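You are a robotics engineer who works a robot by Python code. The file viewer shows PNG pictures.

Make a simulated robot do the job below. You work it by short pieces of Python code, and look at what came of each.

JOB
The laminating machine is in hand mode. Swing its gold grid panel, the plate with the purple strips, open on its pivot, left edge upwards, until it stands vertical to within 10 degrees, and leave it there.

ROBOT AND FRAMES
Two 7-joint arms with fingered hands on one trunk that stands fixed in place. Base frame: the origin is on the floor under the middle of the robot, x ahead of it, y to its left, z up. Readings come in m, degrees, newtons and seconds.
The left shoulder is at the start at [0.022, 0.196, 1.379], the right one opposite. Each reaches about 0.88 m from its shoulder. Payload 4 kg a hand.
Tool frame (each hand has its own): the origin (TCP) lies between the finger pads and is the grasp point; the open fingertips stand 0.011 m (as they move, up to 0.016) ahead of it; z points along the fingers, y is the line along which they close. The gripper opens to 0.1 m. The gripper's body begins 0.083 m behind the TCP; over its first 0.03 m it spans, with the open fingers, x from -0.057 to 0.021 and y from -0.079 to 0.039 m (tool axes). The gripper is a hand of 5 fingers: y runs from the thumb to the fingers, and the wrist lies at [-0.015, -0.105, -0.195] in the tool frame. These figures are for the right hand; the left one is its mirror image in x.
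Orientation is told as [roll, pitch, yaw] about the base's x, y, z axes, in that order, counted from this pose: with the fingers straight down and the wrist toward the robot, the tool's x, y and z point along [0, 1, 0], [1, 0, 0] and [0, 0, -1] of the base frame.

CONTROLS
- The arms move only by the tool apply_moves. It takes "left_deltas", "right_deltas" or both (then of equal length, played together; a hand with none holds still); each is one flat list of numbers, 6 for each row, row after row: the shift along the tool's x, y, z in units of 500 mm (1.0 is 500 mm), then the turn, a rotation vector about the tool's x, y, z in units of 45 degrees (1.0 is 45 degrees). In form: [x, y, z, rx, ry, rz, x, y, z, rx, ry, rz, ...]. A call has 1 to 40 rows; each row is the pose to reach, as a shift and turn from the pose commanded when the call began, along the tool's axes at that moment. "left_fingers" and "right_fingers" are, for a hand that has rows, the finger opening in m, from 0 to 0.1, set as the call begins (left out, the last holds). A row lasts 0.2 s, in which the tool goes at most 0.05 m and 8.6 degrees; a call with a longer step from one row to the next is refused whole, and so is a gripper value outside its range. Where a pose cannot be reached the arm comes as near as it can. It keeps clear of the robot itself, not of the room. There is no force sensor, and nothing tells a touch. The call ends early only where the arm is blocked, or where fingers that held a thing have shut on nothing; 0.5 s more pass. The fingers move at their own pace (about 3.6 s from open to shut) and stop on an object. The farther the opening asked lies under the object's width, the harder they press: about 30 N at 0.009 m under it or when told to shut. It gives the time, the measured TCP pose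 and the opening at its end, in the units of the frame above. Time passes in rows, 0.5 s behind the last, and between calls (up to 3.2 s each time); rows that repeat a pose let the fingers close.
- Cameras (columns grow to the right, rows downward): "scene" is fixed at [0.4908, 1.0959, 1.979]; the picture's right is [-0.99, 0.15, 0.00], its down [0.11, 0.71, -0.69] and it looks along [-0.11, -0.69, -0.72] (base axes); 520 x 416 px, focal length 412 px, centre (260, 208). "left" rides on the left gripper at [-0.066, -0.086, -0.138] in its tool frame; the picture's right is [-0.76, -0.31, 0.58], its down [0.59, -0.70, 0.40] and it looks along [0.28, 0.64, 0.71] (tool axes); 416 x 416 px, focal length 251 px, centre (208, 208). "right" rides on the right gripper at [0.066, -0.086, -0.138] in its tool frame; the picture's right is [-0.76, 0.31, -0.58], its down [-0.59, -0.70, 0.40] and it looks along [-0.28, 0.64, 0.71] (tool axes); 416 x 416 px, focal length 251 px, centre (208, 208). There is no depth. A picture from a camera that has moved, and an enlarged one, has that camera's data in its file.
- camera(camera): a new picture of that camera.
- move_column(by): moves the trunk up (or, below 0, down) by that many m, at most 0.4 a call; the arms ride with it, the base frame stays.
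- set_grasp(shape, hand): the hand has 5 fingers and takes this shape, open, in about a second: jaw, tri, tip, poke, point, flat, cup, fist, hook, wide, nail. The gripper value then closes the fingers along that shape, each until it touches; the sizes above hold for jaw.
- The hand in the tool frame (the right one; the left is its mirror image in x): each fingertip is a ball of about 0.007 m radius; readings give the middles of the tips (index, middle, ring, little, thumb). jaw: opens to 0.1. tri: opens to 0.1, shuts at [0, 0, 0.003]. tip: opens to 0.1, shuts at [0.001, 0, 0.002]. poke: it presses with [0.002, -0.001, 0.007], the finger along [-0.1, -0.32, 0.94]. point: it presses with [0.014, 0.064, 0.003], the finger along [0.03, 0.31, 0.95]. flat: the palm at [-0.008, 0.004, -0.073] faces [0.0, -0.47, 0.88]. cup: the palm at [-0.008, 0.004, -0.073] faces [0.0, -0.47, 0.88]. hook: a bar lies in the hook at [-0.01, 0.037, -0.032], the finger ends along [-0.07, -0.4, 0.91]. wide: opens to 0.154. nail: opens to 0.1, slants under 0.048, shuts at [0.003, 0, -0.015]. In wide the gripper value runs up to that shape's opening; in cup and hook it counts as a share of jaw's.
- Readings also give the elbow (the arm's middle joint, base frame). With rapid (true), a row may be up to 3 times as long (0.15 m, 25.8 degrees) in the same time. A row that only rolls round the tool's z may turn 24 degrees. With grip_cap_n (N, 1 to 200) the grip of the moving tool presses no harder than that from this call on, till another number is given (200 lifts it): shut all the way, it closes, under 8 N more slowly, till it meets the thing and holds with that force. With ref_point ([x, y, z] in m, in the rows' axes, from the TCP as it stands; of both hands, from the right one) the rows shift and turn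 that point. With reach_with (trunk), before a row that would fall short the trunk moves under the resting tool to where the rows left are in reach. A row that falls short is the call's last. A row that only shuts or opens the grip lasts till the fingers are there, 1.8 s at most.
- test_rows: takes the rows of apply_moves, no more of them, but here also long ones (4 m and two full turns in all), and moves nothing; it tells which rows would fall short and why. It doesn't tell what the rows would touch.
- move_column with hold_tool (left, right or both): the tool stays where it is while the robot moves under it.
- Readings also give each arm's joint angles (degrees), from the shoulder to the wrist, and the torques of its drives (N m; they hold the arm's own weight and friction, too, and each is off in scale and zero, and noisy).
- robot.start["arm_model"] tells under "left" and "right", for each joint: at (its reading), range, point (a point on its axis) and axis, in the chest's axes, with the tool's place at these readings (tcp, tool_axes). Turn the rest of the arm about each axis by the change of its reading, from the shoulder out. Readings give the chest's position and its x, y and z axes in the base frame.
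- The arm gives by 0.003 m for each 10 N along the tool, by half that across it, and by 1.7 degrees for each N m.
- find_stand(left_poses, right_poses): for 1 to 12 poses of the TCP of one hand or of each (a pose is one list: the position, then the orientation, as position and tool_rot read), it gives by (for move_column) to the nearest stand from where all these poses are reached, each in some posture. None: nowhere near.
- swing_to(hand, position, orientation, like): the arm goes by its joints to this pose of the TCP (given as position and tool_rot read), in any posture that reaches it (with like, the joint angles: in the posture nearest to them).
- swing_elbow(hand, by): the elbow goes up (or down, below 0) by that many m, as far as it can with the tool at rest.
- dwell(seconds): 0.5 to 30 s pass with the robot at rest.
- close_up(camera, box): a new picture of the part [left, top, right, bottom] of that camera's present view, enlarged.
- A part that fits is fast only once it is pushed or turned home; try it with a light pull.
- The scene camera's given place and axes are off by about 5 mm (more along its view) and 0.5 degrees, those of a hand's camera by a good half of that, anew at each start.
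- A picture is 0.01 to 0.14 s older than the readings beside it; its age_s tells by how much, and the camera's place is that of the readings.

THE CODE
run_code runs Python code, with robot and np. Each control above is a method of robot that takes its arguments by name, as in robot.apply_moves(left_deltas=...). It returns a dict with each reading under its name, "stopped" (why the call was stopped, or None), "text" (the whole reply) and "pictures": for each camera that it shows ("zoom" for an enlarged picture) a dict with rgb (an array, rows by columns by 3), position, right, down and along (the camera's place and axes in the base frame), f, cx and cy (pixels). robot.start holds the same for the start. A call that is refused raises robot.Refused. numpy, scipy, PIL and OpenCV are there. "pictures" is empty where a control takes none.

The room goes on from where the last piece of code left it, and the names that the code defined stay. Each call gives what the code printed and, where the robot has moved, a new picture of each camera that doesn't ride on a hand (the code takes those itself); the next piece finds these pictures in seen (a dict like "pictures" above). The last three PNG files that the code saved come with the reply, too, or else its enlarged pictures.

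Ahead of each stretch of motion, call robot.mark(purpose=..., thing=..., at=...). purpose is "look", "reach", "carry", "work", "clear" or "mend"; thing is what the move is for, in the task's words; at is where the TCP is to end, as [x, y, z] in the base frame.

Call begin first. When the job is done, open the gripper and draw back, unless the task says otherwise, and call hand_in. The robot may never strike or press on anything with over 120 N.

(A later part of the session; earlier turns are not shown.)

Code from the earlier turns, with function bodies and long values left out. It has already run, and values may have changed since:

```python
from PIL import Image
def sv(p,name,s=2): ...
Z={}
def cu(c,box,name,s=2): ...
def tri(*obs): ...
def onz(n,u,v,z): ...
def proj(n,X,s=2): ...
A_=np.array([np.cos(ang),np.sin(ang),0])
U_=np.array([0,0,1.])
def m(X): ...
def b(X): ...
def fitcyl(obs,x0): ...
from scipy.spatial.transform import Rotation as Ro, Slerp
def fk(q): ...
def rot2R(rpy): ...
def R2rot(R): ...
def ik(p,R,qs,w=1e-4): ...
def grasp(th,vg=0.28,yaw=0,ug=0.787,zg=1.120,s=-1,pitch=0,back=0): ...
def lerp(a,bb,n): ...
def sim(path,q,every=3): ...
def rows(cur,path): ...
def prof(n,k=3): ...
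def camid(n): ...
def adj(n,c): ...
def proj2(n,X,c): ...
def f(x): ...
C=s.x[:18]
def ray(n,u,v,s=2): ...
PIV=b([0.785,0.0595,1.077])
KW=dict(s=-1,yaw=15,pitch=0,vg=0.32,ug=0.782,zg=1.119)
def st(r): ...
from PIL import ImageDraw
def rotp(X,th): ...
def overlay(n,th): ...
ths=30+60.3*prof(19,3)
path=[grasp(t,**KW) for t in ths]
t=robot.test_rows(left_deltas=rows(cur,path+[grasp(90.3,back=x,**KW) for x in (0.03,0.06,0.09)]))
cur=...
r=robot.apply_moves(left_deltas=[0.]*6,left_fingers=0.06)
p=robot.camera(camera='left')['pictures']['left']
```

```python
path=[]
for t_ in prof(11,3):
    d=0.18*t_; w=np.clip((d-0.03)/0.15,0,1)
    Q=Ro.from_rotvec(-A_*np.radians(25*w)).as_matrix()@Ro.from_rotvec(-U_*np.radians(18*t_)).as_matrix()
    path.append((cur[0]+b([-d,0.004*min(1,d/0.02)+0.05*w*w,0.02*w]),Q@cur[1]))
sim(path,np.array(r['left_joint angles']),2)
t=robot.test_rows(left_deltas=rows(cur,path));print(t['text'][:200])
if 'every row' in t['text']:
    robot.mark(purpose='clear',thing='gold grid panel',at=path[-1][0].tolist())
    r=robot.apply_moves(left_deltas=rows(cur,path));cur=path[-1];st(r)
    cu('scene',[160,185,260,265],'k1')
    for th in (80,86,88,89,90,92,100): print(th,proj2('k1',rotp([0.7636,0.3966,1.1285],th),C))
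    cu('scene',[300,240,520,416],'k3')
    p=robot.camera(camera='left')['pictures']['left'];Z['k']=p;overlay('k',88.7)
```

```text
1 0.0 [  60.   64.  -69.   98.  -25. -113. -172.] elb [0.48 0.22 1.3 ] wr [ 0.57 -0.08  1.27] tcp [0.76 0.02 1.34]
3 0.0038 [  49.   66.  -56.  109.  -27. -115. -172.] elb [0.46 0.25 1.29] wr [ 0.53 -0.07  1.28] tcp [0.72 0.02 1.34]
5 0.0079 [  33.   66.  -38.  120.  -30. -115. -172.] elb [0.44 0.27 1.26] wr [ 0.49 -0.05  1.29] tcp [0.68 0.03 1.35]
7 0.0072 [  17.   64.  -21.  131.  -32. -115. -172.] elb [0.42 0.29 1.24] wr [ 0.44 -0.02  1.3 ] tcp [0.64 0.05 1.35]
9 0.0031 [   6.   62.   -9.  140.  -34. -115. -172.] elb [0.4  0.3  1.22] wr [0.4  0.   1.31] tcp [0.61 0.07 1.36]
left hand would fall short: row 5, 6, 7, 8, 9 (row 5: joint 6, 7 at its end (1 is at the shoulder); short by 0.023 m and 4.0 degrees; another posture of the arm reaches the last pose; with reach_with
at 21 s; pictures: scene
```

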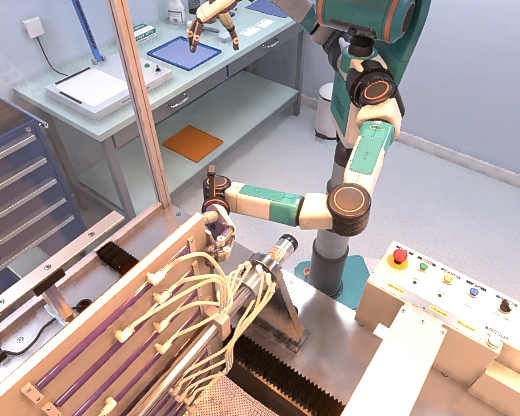

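```python
qn=np.array(r['left_joint angles'])
def retreat(ra,rz,rl,dv,dz,D=0.16):
    path=[]
    for t_ in prof(11,3):
        d=D*t_; w=np.clip((d-0.04)/(D-0.04),0,1)
        Q=Ro.from_rotvec(b(np.radians([-ra,rl,-rz]))*t_).as_matrix()
        path.append((cur[0]+b([-d,0.004*min(1,d/0.02)+dv*w**1.5,dz*t_]),Q@cur[1]))
    return path
for args in [(40,25,0,0.05,0),(45,20,-15,0.05,0),(40,25,-15,0.04,0),(50,15,0,0.06,0),(30,20,-20,0.03,0)]:
    path=retreat(*args);print(args,robot.test_rows(left_deltas=rows(cur,path))['text'][:60].split('\n')[0]);sim(path,qn,2)
```

```text
(40, 25, 0, 0.05, 0) every row is in reach
1 0.0 [  60.   64.  -66.   98.  -23. -113. -169.] elb [0.48 0.22 1.3 ] wr [ 0.57 -0.08  1.28] tcp [0.76 0.02 1.34]
3 0.0 [  55.   67.  -61.  110.  -19. -115. -163.] elb [0.47 0.24 1.3 ] wr [ 0.53 -0.07  1.29] tcp [0.73 0.02 1.34]
5 0.0 [  42.   71.  -47.  121.  -17. -115. -157.] elb [0.45 0.27 1.29] wr [ 0.49 -0.04  1.31] tcp [0.69 0.03 1.34]
7 0.0 [  36.   78.  -43.  132.   -9. -115. -144.] elb [0.44 0.31 1.32] wr [ 0.44 -0.01  1.32] tcp [0.66 0.05 1.34]
9 0.0 [  32.   87.  -43.  141.   -2. -112. -129.] elb [0.42 0.34 1.36] wr [0.41 0.02 1.32] tcp [0.63 0.07 1.34]
(45, 20, -15, 0.05, 0) every row is in reach
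1 0.0 [  59.   63.  -66.   97.  -24. -113. -168.] elb [0.48 0.22 1.3 ] wr [ 0.58 -0.08  1.28] tcp [0.76 0.02 1.34]
3 0.0 [  48.   63.  -53.  107.  -27. -115. -163.] elb [0.46 0.23 1.27] wr [ 0.54 -0.08  1.28] tcp [0.73 0.02 1.34]
5 0.0 [  34.   63.  -38.  116.  -30. -115. -158.] elb [0.45 0.25 1.25] wr [ 0.5  -0.06  1.29] tcp [0.69 0.03 1.34]
7 0.0 [  22.   63.  -26.  126.  -31. -115. -150.] elb [0.43 0.28 1.23] wr [ 0.46 -0.04  1.29] tcp [0.66 0.05 1.34]
9 0.0 [  12.   65.  -18.  134.  -30. -115. -142.] elb [0.41 0.3  1.23] wr [ 0.42 -0.01  1.29] tcp [0.63 0.07 1.34]
(40, 25, -15, 0.04, 0) every row is in reach
1 0.0 [  59.   63.  -67.   98.  -24. -113. -168.] elb [0.48 0.22 1.3 ] wr [ 0.58 -0.08  1.27] tcp [0.76 0.02 1.34]
3 0.0 [  54.   66.  -62.  108.  -24. -115. -159.] elb [0.47 0.24 1.29] wr [ 0.54 -0.07  1.28] tcp [0.73 0.02 1.34]
5 0.0 [  41.   68.  -49.  117.  -26. -115. -153.] elb [0.45 0.26 1.28] wr [ 0.49 -0.05  1.28] tcp [0.69 0.03 1.34]
7 0.0 [  29.   71.  -40.  127.  -27. -115. -144.] elb [0.44 0.29 1.28] wr [ 0.45 -0.03  1.28] tcp [0.66 0.04 1.34]
9 0.0 [  19.   74.  -32.  134.  -27. -115. -134.] elb [0.43 0.31 1.28] wr [ 0.42 -0.    1.28] tcp [0.63 0.06 1.34]
(50, 15, 0, 0.06, 0) every row is in reach
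1 0.0 [  60.   63.  -66.   97.  -23. -114. -169.] elb [0.48 0.22 1.3 ] wr [ 0.58 -0.09  1.28] tcp [0.76 0.02 1.34]
3 0.0 [  43.   60.  -42.  108.  -27. -115. -170.] elb [0.46 0.23 1.26] wr [ 0.53 -0.08  1.3 ] tcp [0.73 0.02 1.34]
5 0.0 [  29.   56.  -23.  118.  -29. -115. -171.] elb [0.44 0.23 1.21] wr [ 0.49 -0.06  1.32] tcp [0.69 0.04 1.34]
7 0.0 [  19.   52.   -9.  129.  -28. -115. -169.] elb [0.41 0.24 1.18] wr [ 0.45 -0.03  1.34] tcp [0.66 0.06 1.34]
9 0.0 [  11.   49.    1.  138.  -24. -115. -166.] elb [0.39 0.26 1.16] wr [0.42 0.   1.35] tcp [0.63 0.08 1.34]
(30, 20, -20, 0.03, 0) every row is in reach
1 0.0 [  60.   63.  -67.   97.  -25. -113. -168.] elb [0.48 0.22 1.3 ] wr [ 0.58 -0.08  1.27] tcp [0.76 0.02 1.34]
3 0.0 [  50.   64.  -58.  106.  -29. -115. -163.] elb [0.47 0.24 1.28] wr [ 0.54 -0.07  1.27] tcp [0.73 0.02 1.34]
5 0.0 [  37.   64.  -45.  114.  -36. -115. -160.] elb [0.45 0.25 1.26] wr [ 0.5  -0.06  1.26] tcp [0.69 0.03 1.34]
7 0.0 [  26.   64.  -36.  122.  -40. -115. -155.] elb [0.43 0.27 1.24] wr [ 0.47 -0.04  1.26] tcp [0.66 0.04 1.34]
9 0.0 [  17.   64.  -30.  128.  -44. -115. -150.] elb [0.42 0.29 1.23] wr [ 0.44 -0.03  1.25] tcp [0.63 0.05 1.34]
at 21 s; pictures: scene
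```

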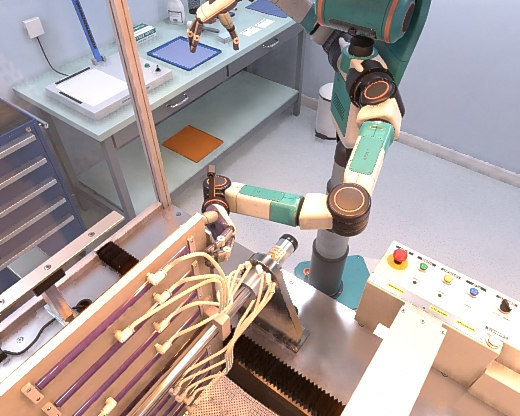

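```python
path=[(p+b([0,0.003,0]),R) for p,R in retreat(40,25,0,0.05,0)]
t=robot.test_rows(left_deltas=rows(cur,path));print(t['text'][:60])
if 'every row' in t['text']:
    robot.mark(purpose='clear',thing='gold grid panel',at=path[-1][0].tolist())
    r=robot.apply_moves(left_deltas=rows(cur,path),left_fingers=0.1);cur=path[-1];st(r)
    cu('scene',[160,185,260,265],'k1')
    for th in (80,86,88,89,90,92,100): print(th,proj2('k1',rotp([0.7636,0.3966,1.1285],th),C))
    cu('scene',[300,240,520,416],'k3')
    p=robot.camera(camera='left')['pictures']['left'];Z['k']=p;overlay('k',88.7)
```

```text
every row is in reach
left fingertips at the last pose, as n
None 23.8 pos [0.623  0.0733 1.3376] cmd [0.622  0.0731 1.3373] open 0.0998 
 tips [[-0.0058, 0.0553, 0.0001], [0.0116, 0.057, 0.0038], [0.0276, 0.0586, 0.0003], [0.0427, 0.0531, -0.0211], [0.0002, -0.0582, 0.0036]] 
 q [36.5, 90.4, -48.7, 142.7, -0.7, -111.0, -124.8] tau [6.83, 10.07, 6.33, 0.99, -1.04, -0.41, -0.11] elb [0.4168 0.3468 1.375 ] rot err [-0.0647 -0.1711  0.2084]
k1 (416, 520, 3) {'position': array([0.4908, 1.0959, 1.979 ]), 'right': array([-0.9882,  0.1534,  0.    ]), 'down': array([ 0.1103,  0.7106, -0.6949]), 'along': array([-0.1066, -0.6866, -0.7191]), 'f': 2144.6, 'cx': 520.0, 'cy': 119.6, 'age_s': 0.087}
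80 [595.2752 395.9737]
86 [444.3132 312.7998]
88 [396.0154 289.0517]
89 [372.2971 277.9319]
90 [348.8794 267.3159]
92 [302.9845 247.5955]
100 [133.1484 188.6941]
k3 (416, 520, 3) {'position': array([0.4908, 1.0959, 1.979 ]), 'right': array([-0.9882,  0.1534,  0.    ]), 'down': array([ 0.1103,  0.7106, -0.6949]), 'along': array([-0.1066, -0.6866, -0.7191]), 'f': 974.8, 'cx': -94.5, 'cy': -75.6, 'age_s': 0.087}
at 24 s; pictures: scene, k1.png, k3.png, k.png
```

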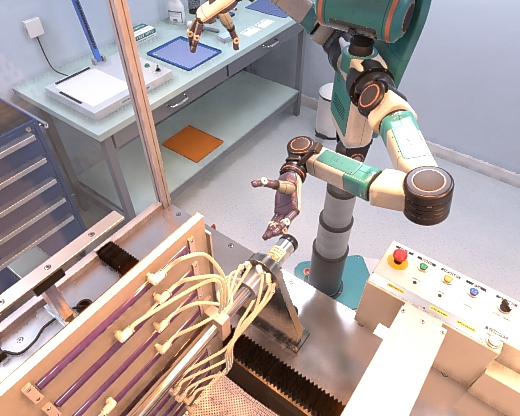

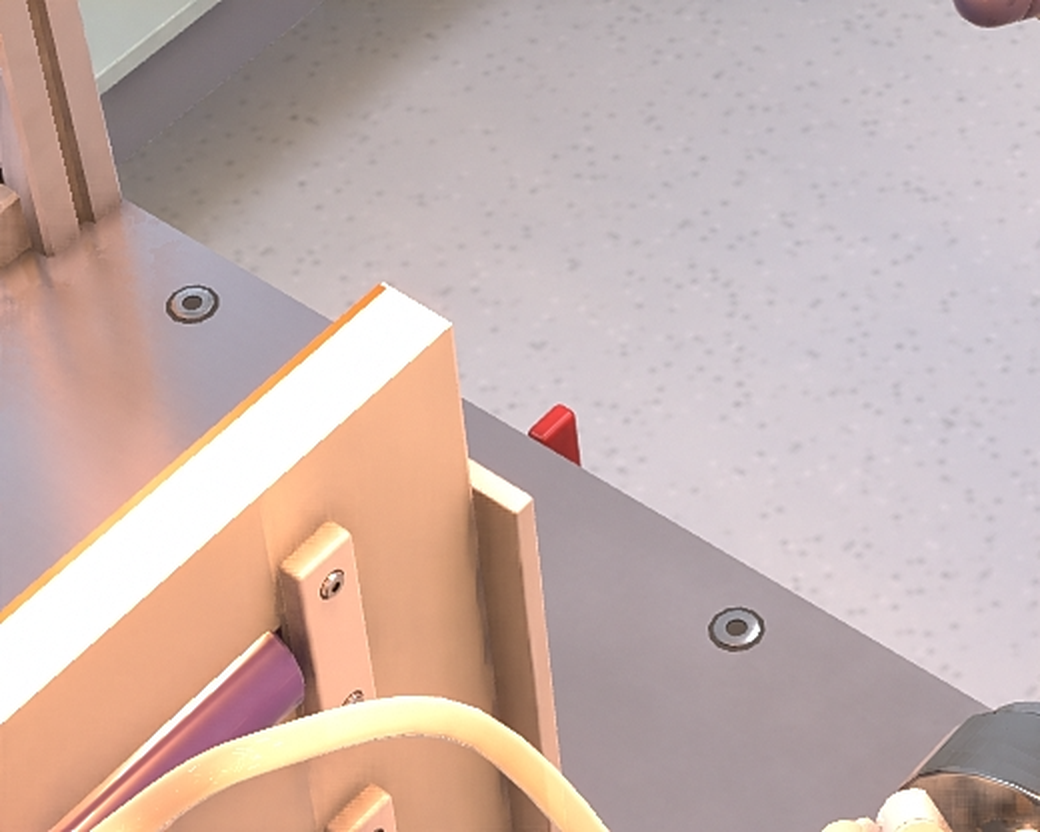

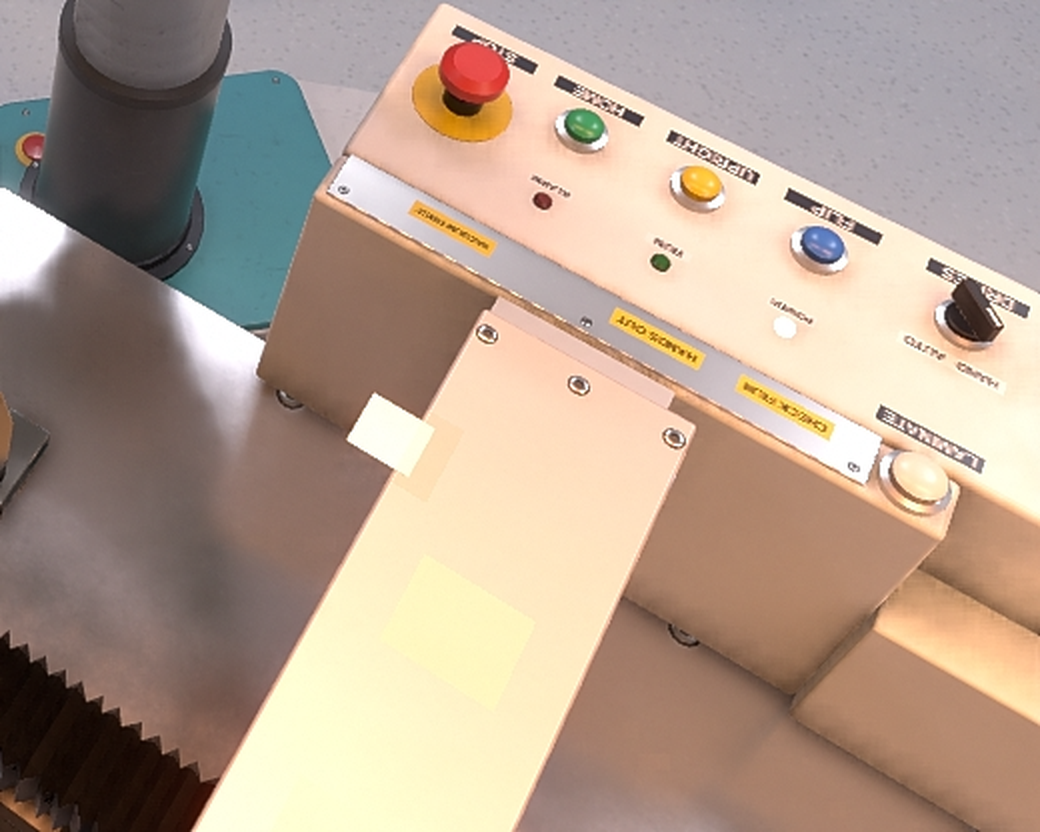

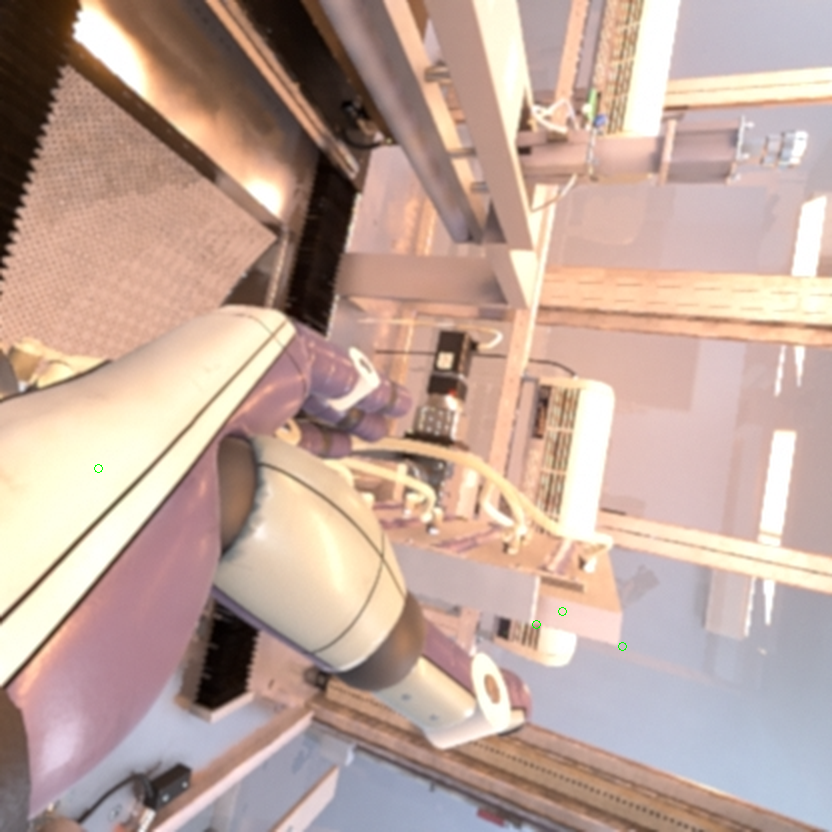

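Request:
hand_in()

```text
Handed in.
```

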